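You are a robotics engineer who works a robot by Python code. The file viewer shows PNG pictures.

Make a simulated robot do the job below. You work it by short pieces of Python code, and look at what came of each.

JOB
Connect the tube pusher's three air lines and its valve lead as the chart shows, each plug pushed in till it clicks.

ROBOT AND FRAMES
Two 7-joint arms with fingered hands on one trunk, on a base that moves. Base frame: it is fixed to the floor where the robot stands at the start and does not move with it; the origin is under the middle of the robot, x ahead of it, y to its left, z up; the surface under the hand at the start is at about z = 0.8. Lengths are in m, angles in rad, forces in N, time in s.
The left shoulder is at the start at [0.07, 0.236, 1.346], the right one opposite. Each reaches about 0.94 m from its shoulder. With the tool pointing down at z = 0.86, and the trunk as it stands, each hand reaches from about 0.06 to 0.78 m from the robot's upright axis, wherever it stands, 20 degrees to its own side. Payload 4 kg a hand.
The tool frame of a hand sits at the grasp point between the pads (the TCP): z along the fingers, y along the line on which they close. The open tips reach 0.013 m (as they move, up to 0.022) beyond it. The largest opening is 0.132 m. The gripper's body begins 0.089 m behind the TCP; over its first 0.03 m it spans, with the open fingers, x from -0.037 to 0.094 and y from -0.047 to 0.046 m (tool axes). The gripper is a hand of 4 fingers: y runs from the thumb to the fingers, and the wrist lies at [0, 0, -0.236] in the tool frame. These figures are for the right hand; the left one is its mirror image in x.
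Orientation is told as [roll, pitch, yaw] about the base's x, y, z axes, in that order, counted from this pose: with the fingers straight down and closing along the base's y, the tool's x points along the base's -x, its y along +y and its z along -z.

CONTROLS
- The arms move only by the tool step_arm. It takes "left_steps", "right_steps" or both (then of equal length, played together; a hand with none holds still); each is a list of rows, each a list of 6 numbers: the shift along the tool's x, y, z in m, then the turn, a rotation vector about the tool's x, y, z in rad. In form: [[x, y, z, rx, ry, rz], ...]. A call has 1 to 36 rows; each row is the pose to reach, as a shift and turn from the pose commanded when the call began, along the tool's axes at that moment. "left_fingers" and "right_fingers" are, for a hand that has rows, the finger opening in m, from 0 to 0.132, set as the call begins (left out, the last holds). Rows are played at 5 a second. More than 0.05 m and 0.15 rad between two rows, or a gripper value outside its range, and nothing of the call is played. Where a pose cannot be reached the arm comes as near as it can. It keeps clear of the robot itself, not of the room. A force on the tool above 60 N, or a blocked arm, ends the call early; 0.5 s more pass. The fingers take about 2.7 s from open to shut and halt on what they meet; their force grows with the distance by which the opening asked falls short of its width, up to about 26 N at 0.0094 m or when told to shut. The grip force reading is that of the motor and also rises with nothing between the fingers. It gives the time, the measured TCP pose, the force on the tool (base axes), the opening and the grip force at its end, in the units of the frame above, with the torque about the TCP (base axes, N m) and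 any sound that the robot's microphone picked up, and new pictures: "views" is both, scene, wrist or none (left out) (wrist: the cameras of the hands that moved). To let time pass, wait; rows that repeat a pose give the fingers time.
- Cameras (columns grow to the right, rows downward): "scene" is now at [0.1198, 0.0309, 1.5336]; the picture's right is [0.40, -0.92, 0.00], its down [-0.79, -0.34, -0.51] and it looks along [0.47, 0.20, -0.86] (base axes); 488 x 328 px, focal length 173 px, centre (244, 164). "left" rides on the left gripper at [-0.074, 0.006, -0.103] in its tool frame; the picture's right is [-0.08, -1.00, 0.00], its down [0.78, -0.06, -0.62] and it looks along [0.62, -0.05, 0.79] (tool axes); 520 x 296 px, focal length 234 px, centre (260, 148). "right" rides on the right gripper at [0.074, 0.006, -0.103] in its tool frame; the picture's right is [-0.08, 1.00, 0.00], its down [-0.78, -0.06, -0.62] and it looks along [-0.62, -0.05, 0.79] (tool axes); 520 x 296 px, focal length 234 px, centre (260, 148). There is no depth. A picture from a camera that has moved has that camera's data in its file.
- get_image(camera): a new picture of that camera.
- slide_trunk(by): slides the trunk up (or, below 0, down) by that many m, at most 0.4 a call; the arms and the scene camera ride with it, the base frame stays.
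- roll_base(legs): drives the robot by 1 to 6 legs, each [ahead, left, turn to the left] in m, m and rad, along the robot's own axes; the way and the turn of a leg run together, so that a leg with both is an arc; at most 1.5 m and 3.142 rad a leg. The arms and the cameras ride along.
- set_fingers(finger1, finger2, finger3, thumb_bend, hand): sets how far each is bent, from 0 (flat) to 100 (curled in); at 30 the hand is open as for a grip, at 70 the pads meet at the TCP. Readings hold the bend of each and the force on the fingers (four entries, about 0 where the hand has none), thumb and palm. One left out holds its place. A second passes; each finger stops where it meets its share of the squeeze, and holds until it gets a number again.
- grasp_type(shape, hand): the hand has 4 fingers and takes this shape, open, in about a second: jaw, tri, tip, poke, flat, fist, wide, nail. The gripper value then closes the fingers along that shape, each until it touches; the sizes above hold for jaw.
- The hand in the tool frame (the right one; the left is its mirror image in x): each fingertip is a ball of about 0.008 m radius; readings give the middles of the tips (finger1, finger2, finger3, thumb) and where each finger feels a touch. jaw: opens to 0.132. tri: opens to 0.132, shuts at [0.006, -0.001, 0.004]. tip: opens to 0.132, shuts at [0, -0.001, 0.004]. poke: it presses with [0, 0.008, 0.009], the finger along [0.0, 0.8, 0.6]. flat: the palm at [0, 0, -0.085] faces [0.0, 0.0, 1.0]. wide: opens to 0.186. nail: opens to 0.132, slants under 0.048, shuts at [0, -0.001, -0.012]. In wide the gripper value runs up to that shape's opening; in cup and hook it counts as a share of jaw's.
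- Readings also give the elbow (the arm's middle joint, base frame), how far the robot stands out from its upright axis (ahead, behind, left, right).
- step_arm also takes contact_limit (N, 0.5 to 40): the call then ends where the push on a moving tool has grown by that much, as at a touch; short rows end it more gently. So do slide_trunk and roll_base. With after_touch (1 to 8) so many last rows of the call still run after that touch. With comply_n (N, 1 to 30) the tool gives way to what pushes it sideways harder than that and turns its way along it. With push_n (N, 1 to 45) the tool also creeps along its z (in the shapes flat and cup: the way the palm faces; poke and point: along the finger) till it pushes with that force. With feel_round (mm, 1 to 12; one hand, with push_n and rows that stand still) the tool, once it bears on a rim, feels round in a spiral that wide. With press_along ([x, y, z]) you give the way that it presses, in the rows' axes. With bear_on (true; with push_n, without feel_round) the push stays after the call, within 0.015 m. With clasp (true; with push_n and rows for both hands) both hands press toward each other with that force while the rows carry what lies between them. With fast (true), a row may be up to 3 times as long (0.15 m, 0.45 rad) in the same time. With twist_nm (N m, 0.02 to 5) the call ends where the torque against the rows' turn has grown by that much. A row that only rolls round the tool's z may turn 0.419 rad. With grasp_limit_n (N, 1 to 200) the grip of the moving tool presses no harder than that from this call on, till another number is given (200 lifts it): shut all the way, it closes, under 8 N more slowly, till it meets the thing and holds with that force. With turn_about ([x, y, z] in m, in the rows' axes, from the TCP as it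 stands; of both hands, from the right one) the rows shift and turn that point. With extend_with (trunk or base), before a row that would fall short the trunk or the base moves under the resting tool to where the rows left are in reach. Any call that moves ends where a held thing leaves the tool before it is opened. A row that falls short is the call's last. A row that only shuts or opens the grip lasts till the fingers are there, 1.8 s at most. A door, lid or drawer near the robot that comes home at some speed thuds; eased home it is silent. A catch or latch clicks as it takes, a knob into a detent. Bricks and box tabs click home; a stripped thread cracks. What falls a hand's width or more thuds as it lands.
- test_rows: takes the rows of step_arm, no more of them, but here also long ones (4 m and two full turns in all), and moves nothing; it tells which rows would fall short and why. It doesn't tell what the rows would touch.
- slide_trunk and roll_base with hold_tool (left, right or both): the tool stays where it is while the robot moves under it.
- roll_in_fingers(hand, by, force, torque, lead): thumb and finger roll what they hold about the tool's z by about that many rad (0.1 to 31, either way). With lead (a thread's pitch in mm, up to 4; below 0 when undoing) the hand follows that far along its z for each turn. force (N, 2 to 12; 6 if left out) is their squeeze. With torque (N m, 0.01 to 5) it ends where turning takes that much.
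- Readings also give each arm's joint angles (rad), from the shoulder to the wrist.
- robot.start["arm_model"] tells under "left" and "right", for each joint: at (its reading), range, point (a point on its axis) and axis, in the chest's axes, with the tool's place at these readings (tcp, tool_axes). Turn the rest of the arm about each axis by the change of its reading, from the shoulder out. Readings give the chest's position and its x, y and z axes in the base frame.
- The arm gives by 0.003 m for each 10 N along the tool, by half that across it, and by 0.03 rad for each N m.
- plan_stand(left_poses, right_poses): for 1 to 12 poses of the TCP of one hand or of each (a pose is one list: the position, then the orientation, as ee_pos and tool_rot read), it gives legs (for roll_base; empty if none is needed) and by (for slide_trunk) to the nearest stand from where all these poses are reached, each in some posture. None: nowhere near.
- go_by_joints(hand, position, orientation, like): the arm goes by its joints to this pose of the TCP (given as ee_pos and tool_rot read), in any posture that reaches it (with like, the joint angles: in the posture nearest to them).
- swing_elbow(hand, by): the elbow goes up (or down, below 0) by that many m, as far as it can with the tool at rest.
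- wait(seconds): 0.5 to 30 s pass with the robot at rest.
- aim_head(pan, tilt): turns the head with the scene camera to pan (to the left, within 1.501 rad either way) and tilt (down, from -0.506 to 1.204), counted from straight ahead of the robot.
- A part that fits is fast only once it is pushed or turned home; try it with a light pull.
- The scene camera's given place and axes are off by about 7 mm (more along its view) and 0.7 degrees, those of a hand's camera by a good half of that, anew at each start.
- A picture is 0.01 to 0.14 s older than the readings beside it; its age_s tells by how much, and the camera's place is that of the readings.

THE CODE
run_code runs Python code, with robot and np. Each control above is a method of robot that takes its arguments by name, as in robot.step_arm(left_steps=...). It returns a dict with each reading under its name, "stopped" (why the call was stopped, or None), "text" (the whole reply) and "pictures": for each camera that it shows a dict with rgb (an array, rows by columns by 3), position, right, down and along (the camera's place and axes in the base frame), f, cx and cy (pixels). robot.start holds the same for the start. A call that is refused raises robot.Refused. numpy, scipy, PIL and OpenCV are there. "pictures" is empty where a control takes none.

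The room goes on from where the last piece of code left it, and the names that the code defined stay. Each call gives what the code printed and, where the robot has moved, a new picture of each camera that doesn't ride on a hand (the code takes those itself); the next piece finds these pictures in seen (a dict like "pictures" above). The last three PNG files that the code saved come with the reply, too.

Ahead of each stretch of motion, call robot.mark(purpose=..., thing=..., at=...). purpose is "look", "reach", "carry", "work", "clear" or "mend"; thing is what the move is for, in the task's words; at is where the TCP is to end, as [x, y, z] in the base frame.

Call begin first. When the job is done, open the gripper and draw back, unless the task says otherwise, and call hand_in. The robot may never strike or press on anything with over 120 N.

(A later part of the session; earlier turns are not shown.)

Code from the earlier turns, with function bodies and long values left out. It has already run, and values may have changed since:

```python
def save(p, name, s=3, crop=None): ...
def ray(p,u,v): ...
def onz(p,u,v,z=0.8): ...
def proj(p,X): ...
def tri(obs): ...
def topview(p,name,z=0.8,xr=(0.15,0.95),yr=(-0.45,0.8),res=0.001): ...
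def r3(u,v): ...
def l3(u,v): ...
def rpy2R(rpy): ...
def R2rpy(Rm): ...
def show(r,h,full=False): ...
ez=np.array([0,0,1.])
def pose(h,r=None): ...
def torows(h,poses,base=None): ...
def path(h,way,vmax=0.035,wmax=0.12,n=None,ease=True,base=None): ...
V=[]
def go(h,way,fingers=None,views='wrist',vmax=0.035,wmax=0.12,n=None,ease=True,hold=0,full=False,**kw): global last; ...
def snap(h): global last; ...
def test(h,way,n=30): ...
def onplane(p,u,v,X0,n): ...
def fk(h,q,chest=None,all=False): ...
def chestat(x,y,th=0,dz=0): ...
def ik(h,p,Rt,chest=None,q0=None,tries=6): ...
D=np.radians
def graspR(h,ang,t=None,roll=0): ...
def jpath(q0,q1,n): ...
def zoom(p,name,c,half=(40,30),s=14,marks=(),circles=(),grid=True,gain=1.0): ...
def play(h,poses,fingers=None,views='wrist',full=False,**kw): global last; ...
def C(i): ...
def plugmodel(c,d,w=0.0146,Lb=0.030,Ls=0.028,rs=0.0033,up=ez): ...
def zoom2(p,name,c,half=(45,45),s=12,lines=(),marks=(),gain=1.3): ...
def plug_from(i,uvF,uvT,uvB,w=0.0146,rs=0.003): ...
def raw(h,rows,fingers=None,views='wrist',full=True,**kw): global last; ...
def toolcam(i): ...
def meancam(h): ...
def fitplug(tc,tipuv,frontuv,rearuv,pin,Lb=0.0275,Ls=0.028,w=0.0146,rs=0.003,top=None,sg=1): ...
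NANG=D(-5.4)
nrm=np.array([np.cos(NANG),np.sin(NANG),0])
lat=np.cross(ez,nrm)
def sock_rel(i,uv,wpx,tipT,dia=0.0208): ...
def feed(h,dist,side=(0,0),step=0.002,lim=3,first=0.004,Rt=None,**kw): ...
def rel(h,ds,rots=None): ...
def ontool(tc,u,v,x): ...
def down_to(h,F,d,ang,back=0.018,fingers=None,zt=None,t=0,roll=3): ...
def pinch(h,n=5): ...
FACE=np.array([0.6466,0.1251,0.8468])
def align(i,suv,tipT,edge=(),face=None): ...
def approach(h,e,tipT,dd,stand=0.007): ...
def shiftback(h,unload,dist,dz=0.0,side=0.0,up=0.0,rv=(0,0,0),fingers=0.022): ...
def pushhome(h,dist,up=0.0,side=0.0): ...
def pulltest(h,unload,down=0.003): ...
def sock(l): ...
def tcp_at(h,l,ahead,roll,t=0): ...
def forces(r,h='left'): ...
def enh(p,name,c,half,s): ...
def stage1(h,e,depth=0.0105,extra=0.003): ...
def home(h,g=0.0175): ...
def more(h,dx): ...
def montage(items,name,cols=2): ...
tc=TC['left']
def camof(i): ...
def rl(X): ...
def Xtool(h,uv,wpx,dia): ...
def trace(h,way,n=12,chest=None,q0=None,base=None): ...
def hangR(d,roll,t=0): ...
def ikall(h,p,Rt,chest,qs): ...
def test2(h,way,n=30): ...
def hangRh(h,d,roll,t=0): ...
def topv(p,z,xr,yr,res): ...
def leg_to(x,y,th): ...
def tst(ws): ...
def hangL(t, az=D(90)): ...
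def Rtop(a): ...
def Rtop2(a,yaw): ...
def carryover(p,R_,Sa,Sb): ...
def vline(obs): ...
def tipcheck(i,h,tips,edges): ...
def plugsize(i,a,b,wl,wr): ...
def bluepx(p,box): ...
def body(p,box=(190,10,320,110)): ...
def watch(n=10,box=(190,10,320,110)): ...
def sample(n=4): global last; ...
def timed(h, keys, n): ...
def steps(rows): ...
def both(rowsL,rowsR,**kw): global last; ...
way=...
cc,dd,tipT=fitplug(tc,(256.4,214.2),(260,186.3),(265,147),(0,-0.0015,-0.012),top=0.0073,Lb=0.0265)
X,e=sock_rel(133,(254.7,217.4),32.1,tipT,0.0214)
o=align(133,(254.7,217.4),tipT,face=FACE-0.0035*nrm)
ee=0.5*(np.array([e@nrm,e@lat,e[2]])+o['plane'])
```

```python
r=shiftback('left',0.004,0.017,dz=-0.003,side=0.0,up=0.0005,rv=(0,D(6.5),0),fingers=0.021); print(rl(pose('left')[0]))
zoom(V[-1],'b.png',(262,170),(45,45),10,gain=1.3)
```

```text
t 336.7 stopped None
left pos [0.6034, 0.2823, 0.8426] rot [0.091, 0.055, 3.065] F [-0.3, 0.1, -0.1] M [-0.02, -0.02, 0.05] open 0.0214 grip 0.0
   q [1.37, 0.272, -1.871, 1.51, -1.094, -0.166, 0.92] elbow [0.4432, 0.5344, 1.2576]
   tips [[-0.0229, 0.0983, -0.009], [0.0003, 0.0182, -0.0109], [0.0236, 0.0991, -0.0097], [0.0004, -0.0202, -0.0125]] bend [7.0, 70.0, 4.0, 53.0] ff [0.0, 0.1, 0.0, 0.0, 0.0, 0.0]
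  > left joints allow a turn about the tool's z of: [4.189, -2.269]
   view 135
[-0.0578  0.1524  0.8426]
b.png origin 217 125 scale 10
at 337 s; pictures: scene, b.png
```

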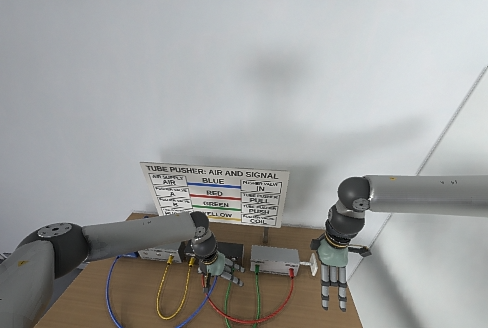

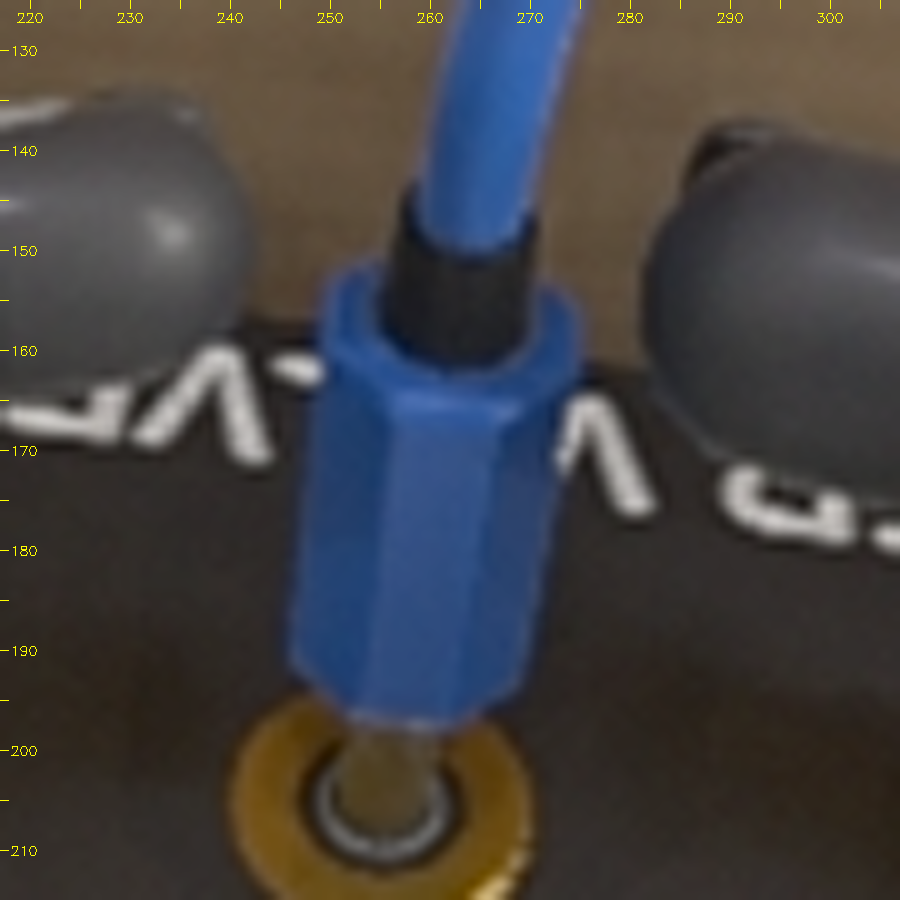

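```python
r=raw('left',[[0]*6],fingers=0.0,grasp_limit_n=26,views='none'); forces(r); F=np.array(r['left_wrist_force'])
r=raw('left',rel('left',[(x,0.0003*(F@lat)-0.0007,0.0003*F[2]+0.0002+x*0.08) for x in (0.003,0.007,0.011,0.015,0.019)])); forces(r)
zoom(V[-1],'b.png',(262,170),(45,45),10,gain=1.3)
```

```text
t 338.2 stopped None
left pos [0.6032, 0.2823, 0.8427] rot [0.091, 0.055, 3.065] F [-0.5, 0.0, 0.2] M [0.0, 0.02, -0.03] open 0.0025 grip 7.0
   q [1.37, 0.272, -1.871, 1.51, -1.096, -0.164, 0.918] elbow [0.4432, 0.5344, 1.2576]
   tips [[-0.0228, 0.0995, -0.0095], [-0.0003, 0.0087, -0.0105], [0.0223, 0.0964, -0.0069], [0.0004, -0.0122, -0.0116]] bend [4.0, 74.0, 5.0, 88.0] ff [0.0, 3.3, 0.0, 0.0, 3.4, 0.0]
  > left_touch: [-, [0.0023, 0.0025, -0.0066], -, [0.0005, -0.0044, -0.0082]]
  > left joints allow a turn about the tool's z of: [4.189, -2.269]
F ahead -0.5 left -0.0 up 0.2 heard None
t 339.7 stopped None
left pos [0.6164, 0.2795, 0.842] rot [0.087, 0.049, 3.06] F [-13.2, 2.9, 1.7] M [0.01, -0.09, 0.03] open 0.0005 grip 18.3
   q [1.372, 0.239, -1.869, 1.438, -1.101, -0.133, 0.883] elbow [0.451, 0.5231, 1.2613]
   tips [[-0.0226, 0.087, -0.0026], [-0.0002, 0.0079, -0.0106], [0.0229, 0.0927, -0.0042], [0.0001, -0.0104, -0.0126]] bend [17.0, 74.0, 10.0, 89.0] ff [0.0, 14.6, 0.1, 0.0, 18.0, 0.0]
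  > left_touch: [-, [0.0021, 0.0029, -0.0062], -, [0.0026, -0.0051, -0.0068]]
  > left joints allow a turn about the tool's z of: [4.189, -2.269]
   view 136
F ahead -13.4 left 1.6 up 1.7 heard None
b.png origin 217 125 scale 10
at 340 s; pictures: scene, b.png
```

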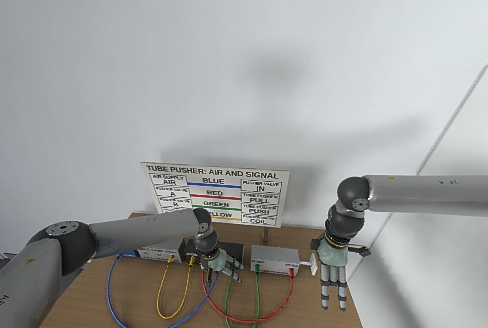

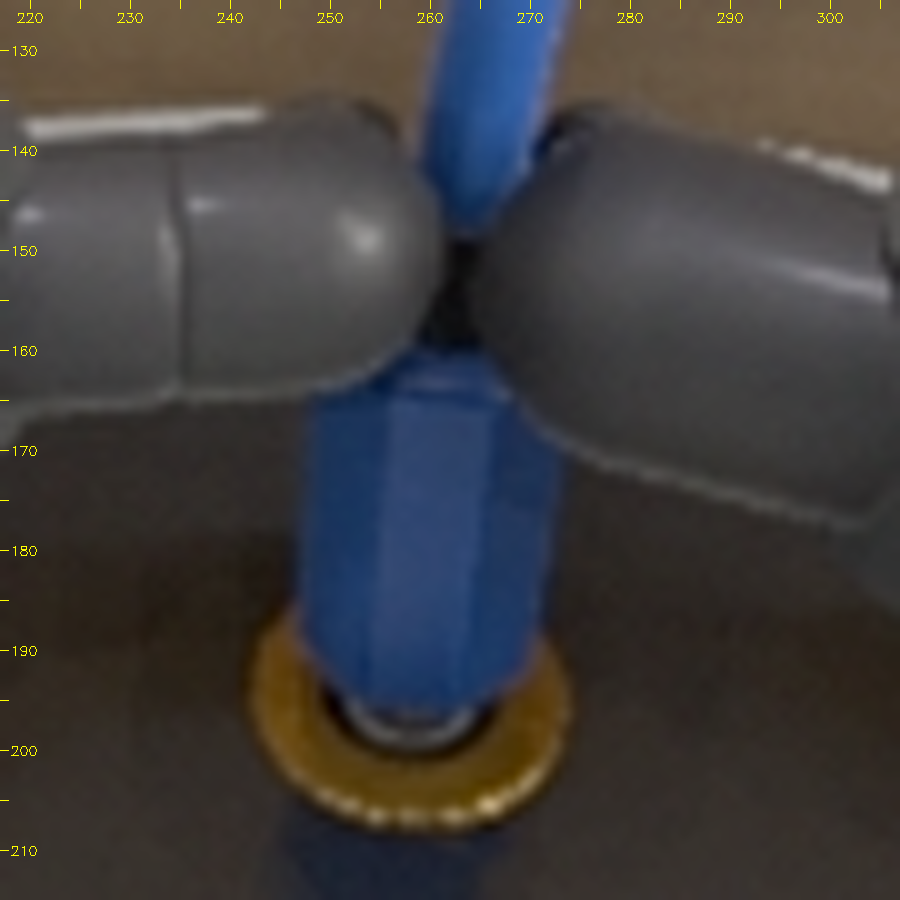

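```python
r=more('left',0.011)
zoom(V[-1],'b.png',(262,170),(45,45),10,gain=1.3)
```

```text
t 340.8 stopped None
left pos [0.6221, 0.2788, 0.8426] rot [0.087, 0.048, 3.058] F [-18.6, 2.4, 0.6] M [-0.01, -0.05, 0.02] open 0.0 grip 25.9
   q [1.372, 0.222, -1.869, 1.396, -1.103, -0.113, 0.862] elbow [0.4519, 0.5208, 1.2618]
   tips [[-0.0229, 0.0802, 0.002], [0.0002, 0.0081, -0.0107], [0.0228, 0.0854, 0.0013], [0.0001, -0.0104, -0.0126]] bend [24.0, 74.0, 17.0, 89.0] ff [0.0, 23.1, 0.0, 0.0, 24.9, 0.0]
  > left_touch: [-, [0.0028, 0.0031, -0.0064], -, [0.0033, -0.0042, -0.0057]]
  > left joints allow a turn about the tool's z of: [4.189, -2.443]
  > heard: snap
   view 137
F ahead -18.7 left 0.6 up 0.6 heard snap
b.png origin 217 125 scale 10
at 341 s; pictures: scene, b.png
```

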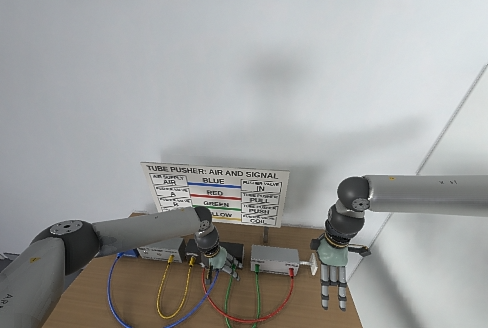

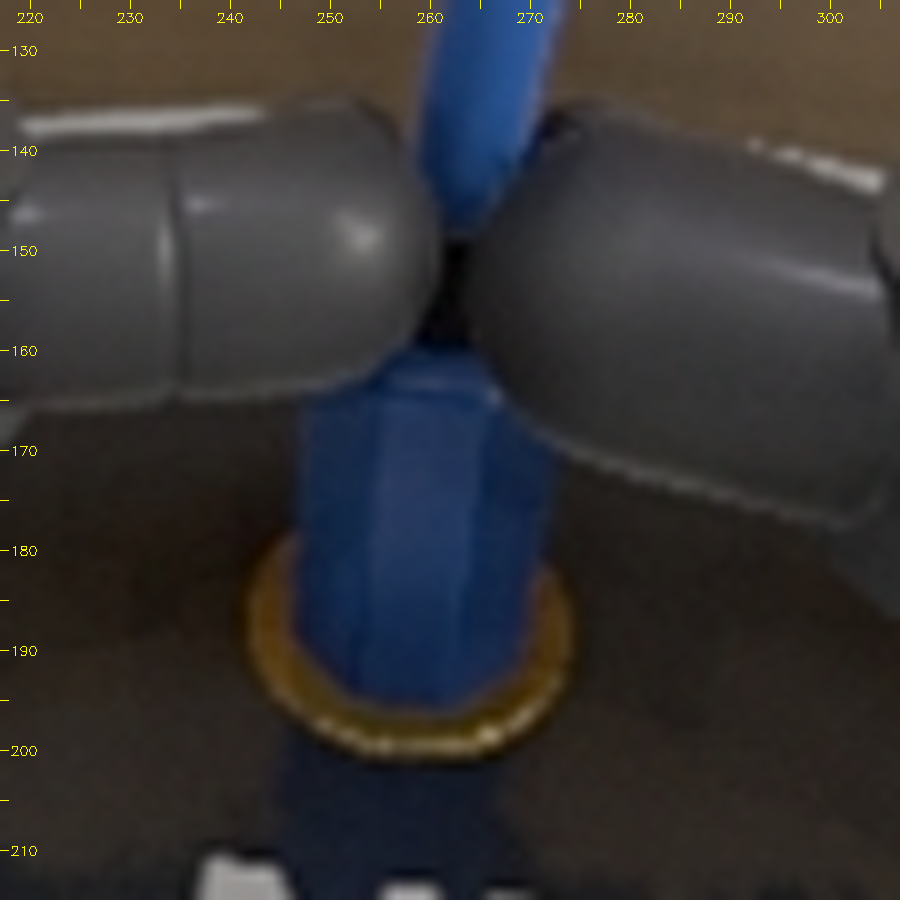

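```python
r=pulltest('left',0.0095,down=0.002); forces(r)
zoom(V[-1],'b.png',(262,170),(45,45),10,gain=1.3)
p0,Rn=pose('left')
way=[(p0-nrm*0.012+ez*0.04,Rn),(np.array([0.45,0.36,1.0]),graspR('left',NANG,D(20),0))]
print(test2('left',way))
```

```text
t 341.9 stopped None
left pos [0.6216, 0.2776, 0.8424] rot [0.089, 0.057, 3.063] F [5.5, 0.2, 0.2] M [-0.01, 0.06, -0.02] open 0.0 grip 25.7
   q [1.372, 0.243, -1.862, 1.436, -1.1, -0.14, 0.881] elbow [0.451, 0.5201, 1.26]
   tips [[-0.0232, 0.0781, 0.0038], [0.0002, 0.0081, -0.0107], [0.0225, 0.0856, 0.0015], [0.0001, -0.0104, -0.0126]] bend [26.0, 74.0, 17.0, 89.0] ff [0.1, 25.0, 0.1, 0.0, 24.2, 0.0]
  > left_touch: [-, [0.0034, 0.0032, -0.0063], -, [0.003, -0.0042, -0.0075]]
  > left joints allow a turn about the tool's z of: [4.189, -2.269]
   view 138
pull 5.456769142653237 heard None
F ahead 5.5 left 0.7 up 0.2 heard None
b.png origin 217 125 scale 10
left hand would fall short: row 30 (row 30: joint 4, 5 at its end (1 is at the shoulder); short by 0.013 m and 0.017 rad; the last pose is in reach with the trunk moved by 0.05 m; with extend_with the robot looks for a place from which the rows are in reach)
at 342 s; pictures: scene, b.png
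```

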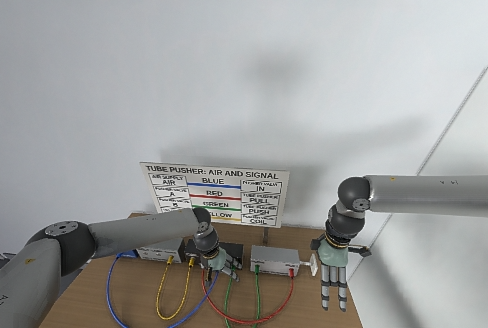

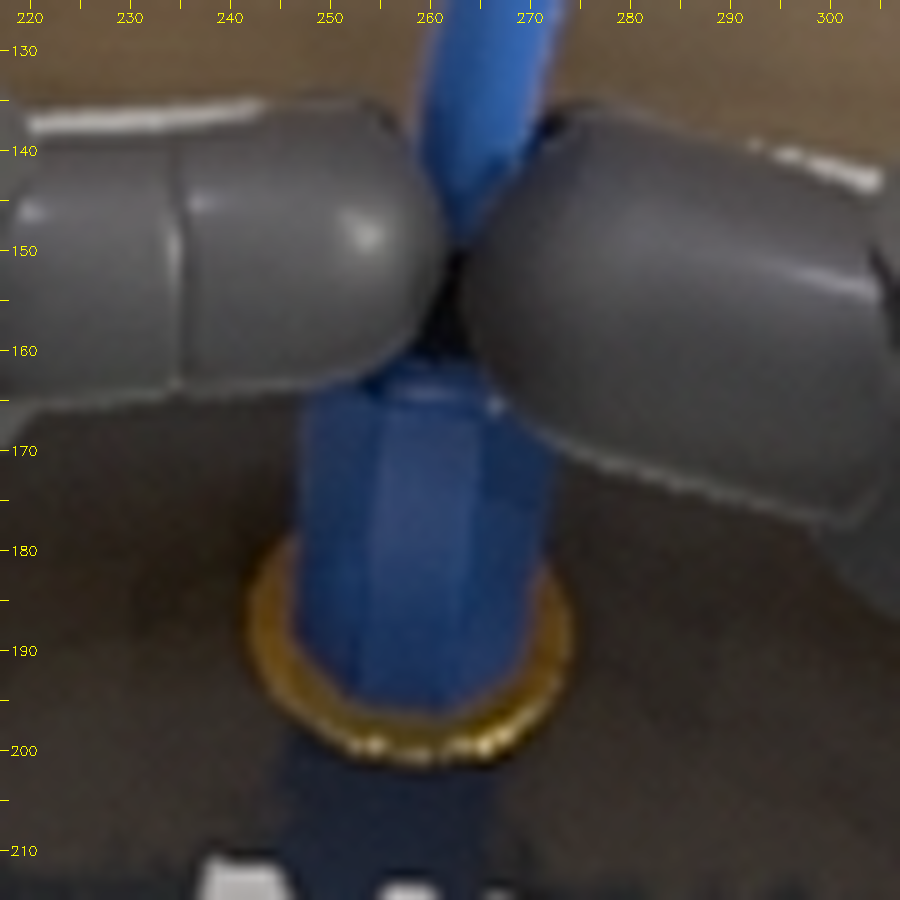

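```python
way=[(p0-nrm*0.025+ez*0.07,Rn),(np.array([0.535,0.42,1.02]),graspR('left',NANG,D(18),0))]
t=test2('left',way); print(t)
assert t.startswith('every')
robot.mark(purpose='clear',thing='blue plug in pusher valve IN',at=[0.535,0.42,1.02])
r=raw('left',rel('left',[(0.002,0,0),(0.002,0,0.0005),(0.001,0,0.004),(-0.002,0,0.014),(-0.006,0,0.028)]),fingers=0.026,views='none')
r=go('left',way,fingers=0.10,vmax=0.025,wmax=0.1,full=True)
save(V[-1],'a.png'); snap('right'); save(V[-1],'b.png'); snap('scene'); zoom(V[-1],'c.png',(215,270),(125,58),6,gain=1.1,grid=False)
```

```text
every row is in reach
t 343.4 stopped None
left pos [0.6127, 0.2794, 0.8715] rot [0.089, 0.06, 3.061] F [0.2, 0.3, 0.7] M [0.02, -0.01, 0.0] open 0.0277 grip 0.2
   q [1.414, 0.269, -1.847, 1.52, -1.136, -0.134, 0.935] elbow [0.4492, 0.5336, 1.2784]
   tips [[-0.0235, 0.1019, -0.0119], [0.0007, 0.0215, -0.0108], [0.0238, 0.0986, -0.0092], [0.0, -0.0228, -0.0133]] bend [1.0, 67.0, 4.0, 50.0] ff [0.0, 0.0, 0.0, 0.1, 0.0, 0.0]
  > left joints allow a turn about the tool's z of: [4.363, -2.269]
t 346.3 stopped None
left pos [0.5359, 0.4189, 1.0195] rot [-0.004, 0.31, 3.044] F [0.5, 0.0, -0.2] M [0.03, 0.01, -0.03] open 0.0981 grip 0.1
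   q [1.737, 0.831, -1.831, 2.278, -1.257, -0.286, 1.096] elbow [0.3316, 0.6856, 1.3733]
   tips [[-0.0235, 0.1019, -0.0119], [0.0, 0.0576, 0.0044], [0.0227, 0.1037, -0.0131], [-0.0005, -0.0604, 0.004]] bend [1.0, 40.0, 1.0, 40.0] ff [0.0, 0.0, 0.0, 0.0, 0.0, 0.0]
  > left joints allow a turn about the tool's z of: [4.189, -1.92]
   rows 12 miss [ 0.0009 -0.0011 -0.0005]
   view 139
   view 140
   view 141
c.png origin 90 212 scale 6
at 346 s; pictures: scene, a.png, b.png, c.png
```

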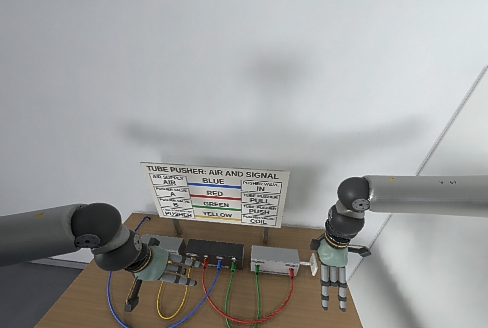

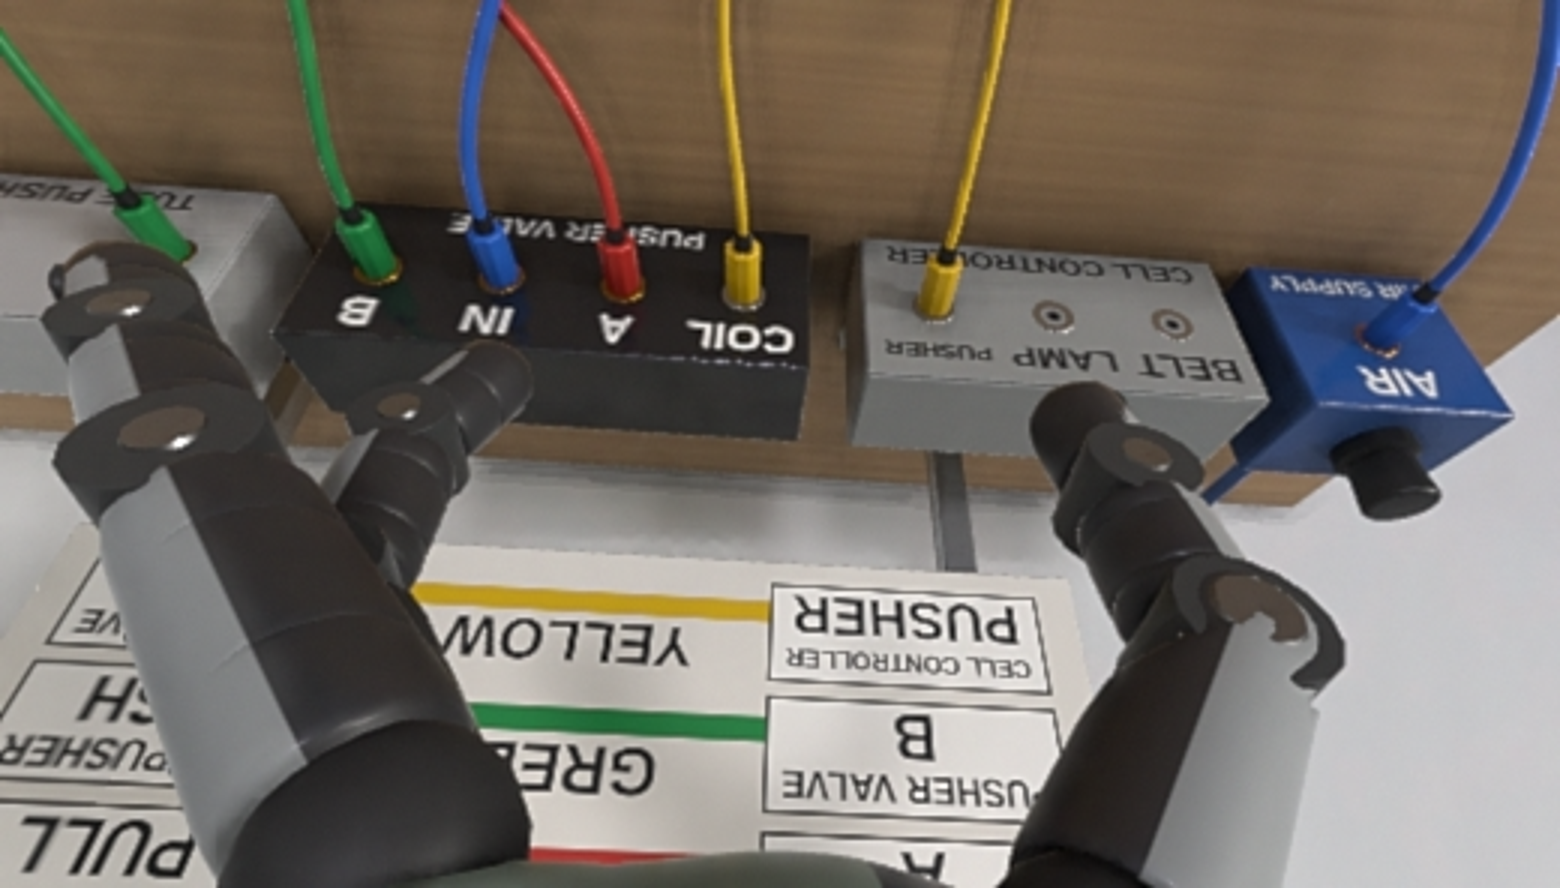

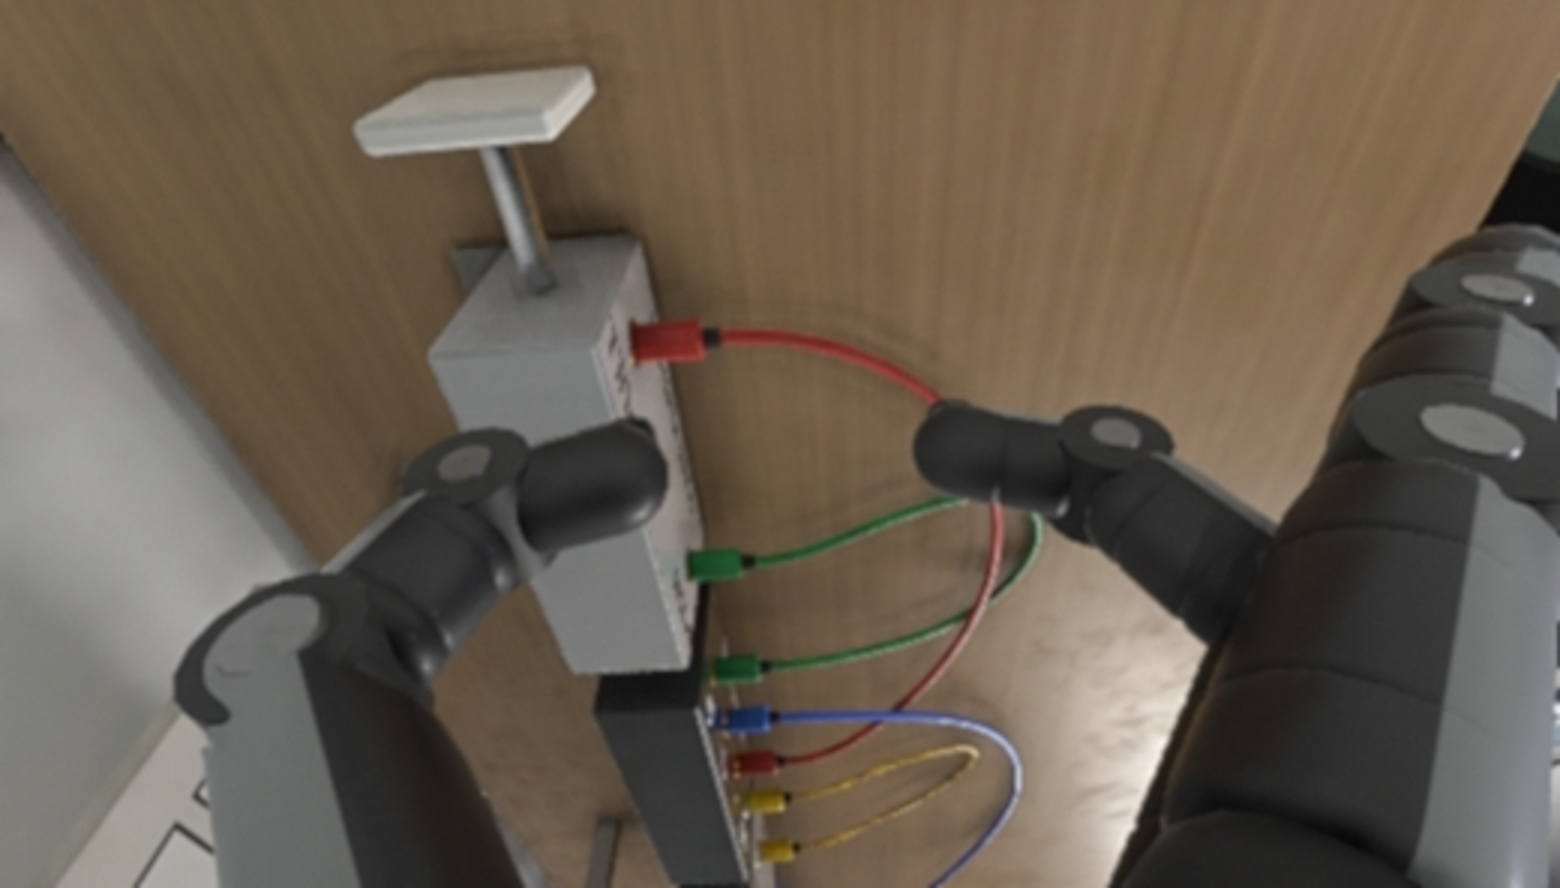

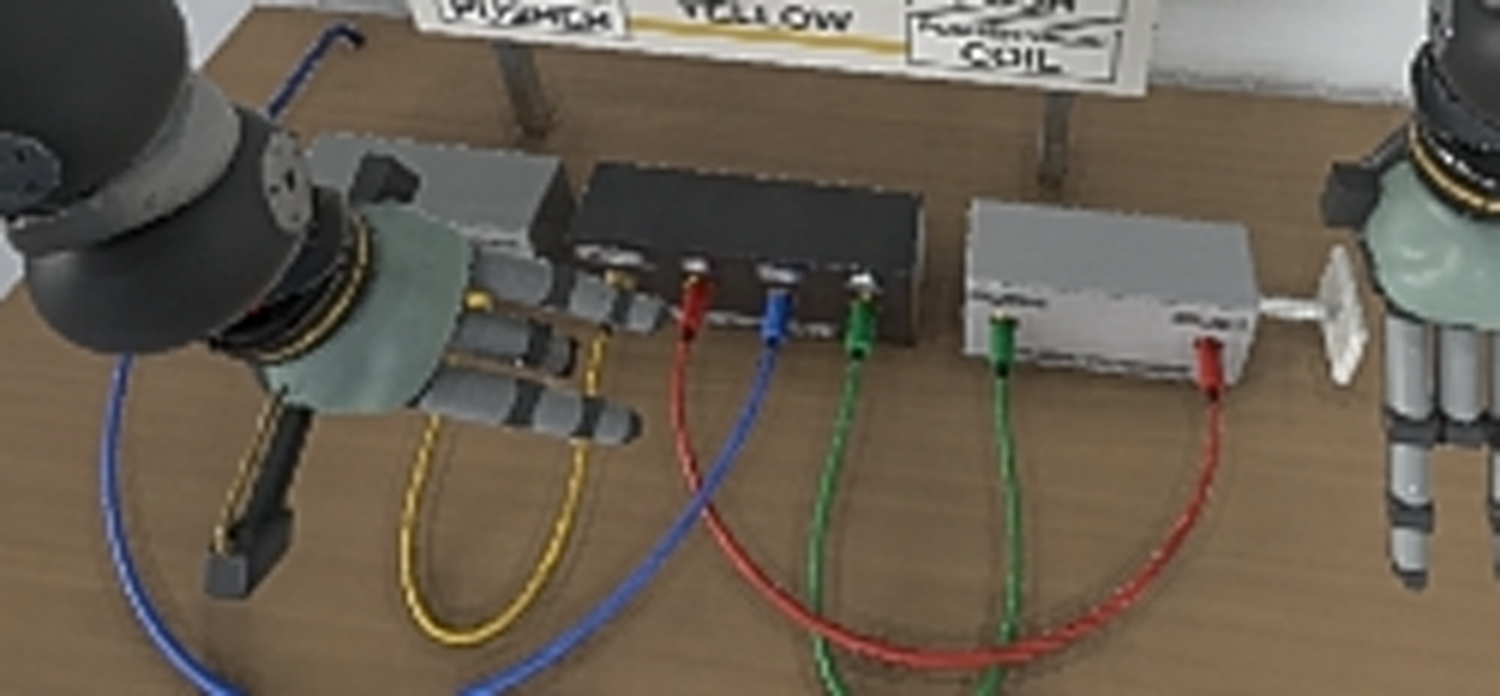

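```python
from PIL import Image
for cam in ["scene","left","right"]:
    r = robot.get_image(camera=cam)
    p = r["pictures"][cam]
    im = Image.fromarray(np.asarray(p["rgb"]).astype(np.uint8))
    im = im.resize((im.width*2, im.height*2), Image.LANCZOS)
    im.save(f"final_{cam}.png")
print(r["text"][:800])
```

```text
taken
at 346 s; pictures: final_scene.png, final_left.png, final_right.png
```

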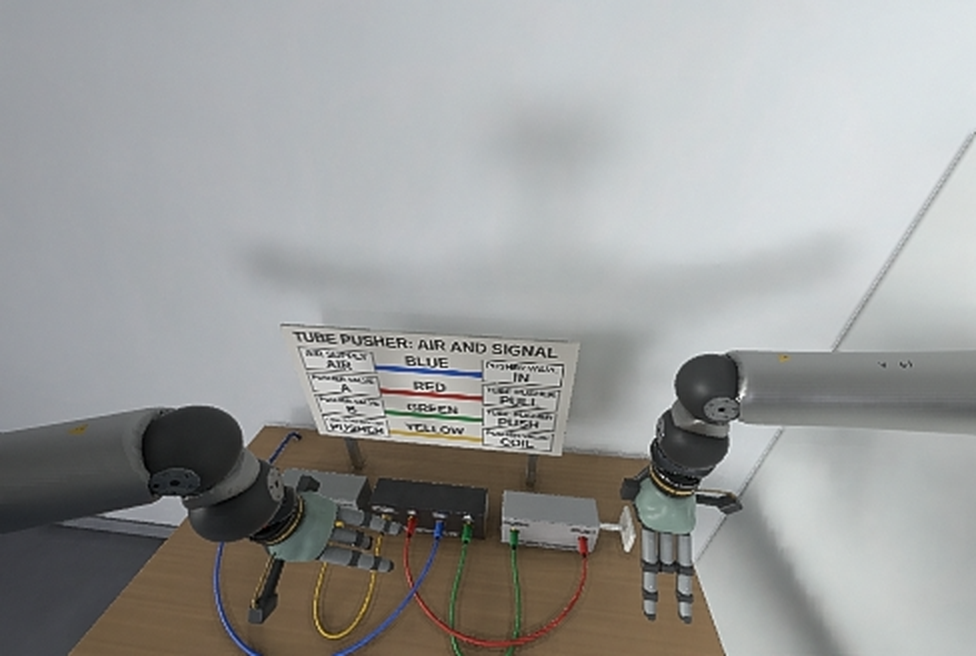

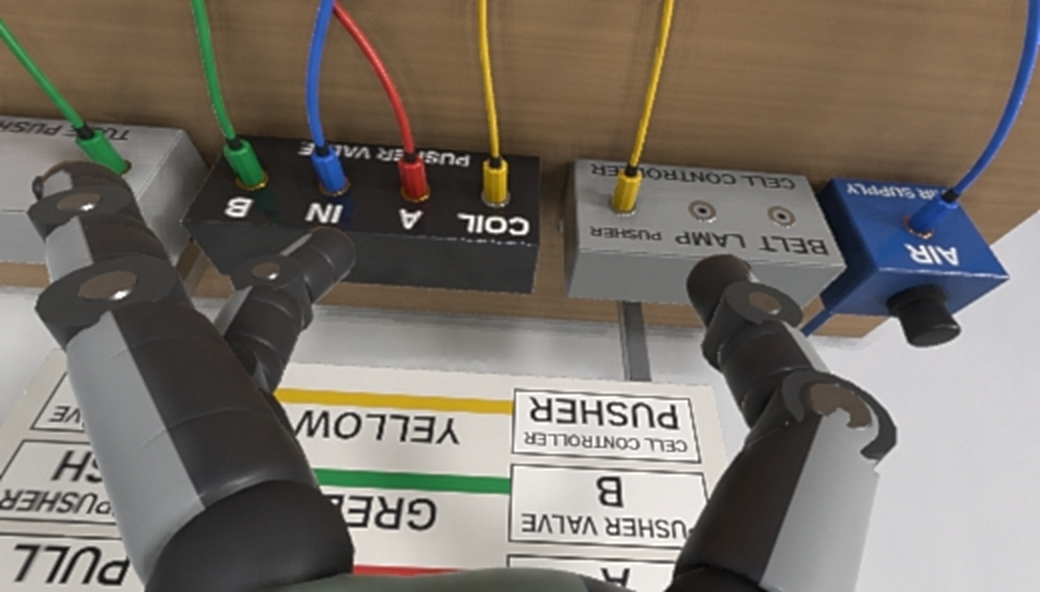

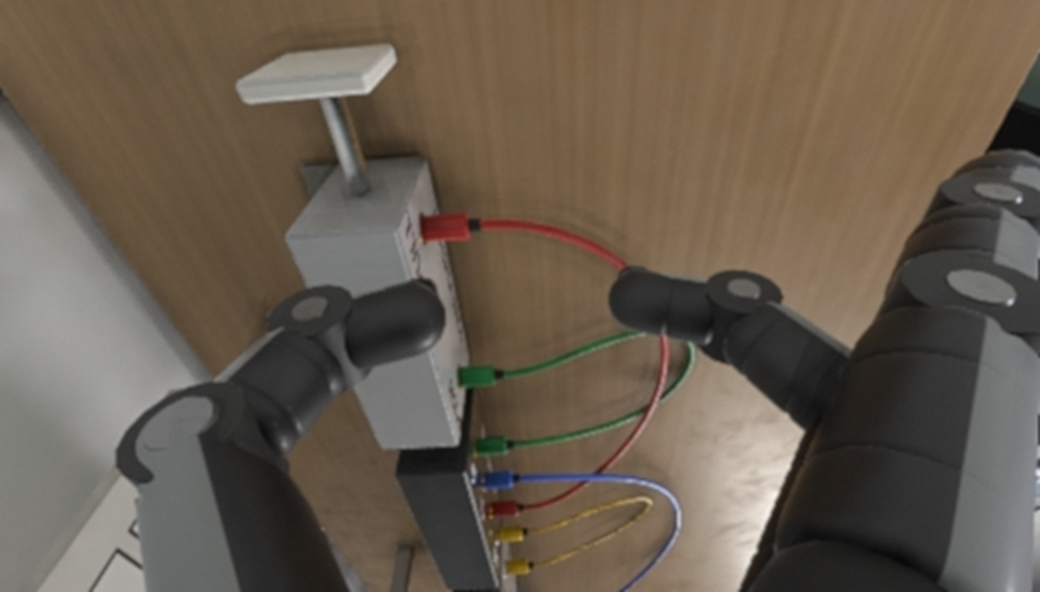

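Request:
hand_in()

```text
Handed in.
```

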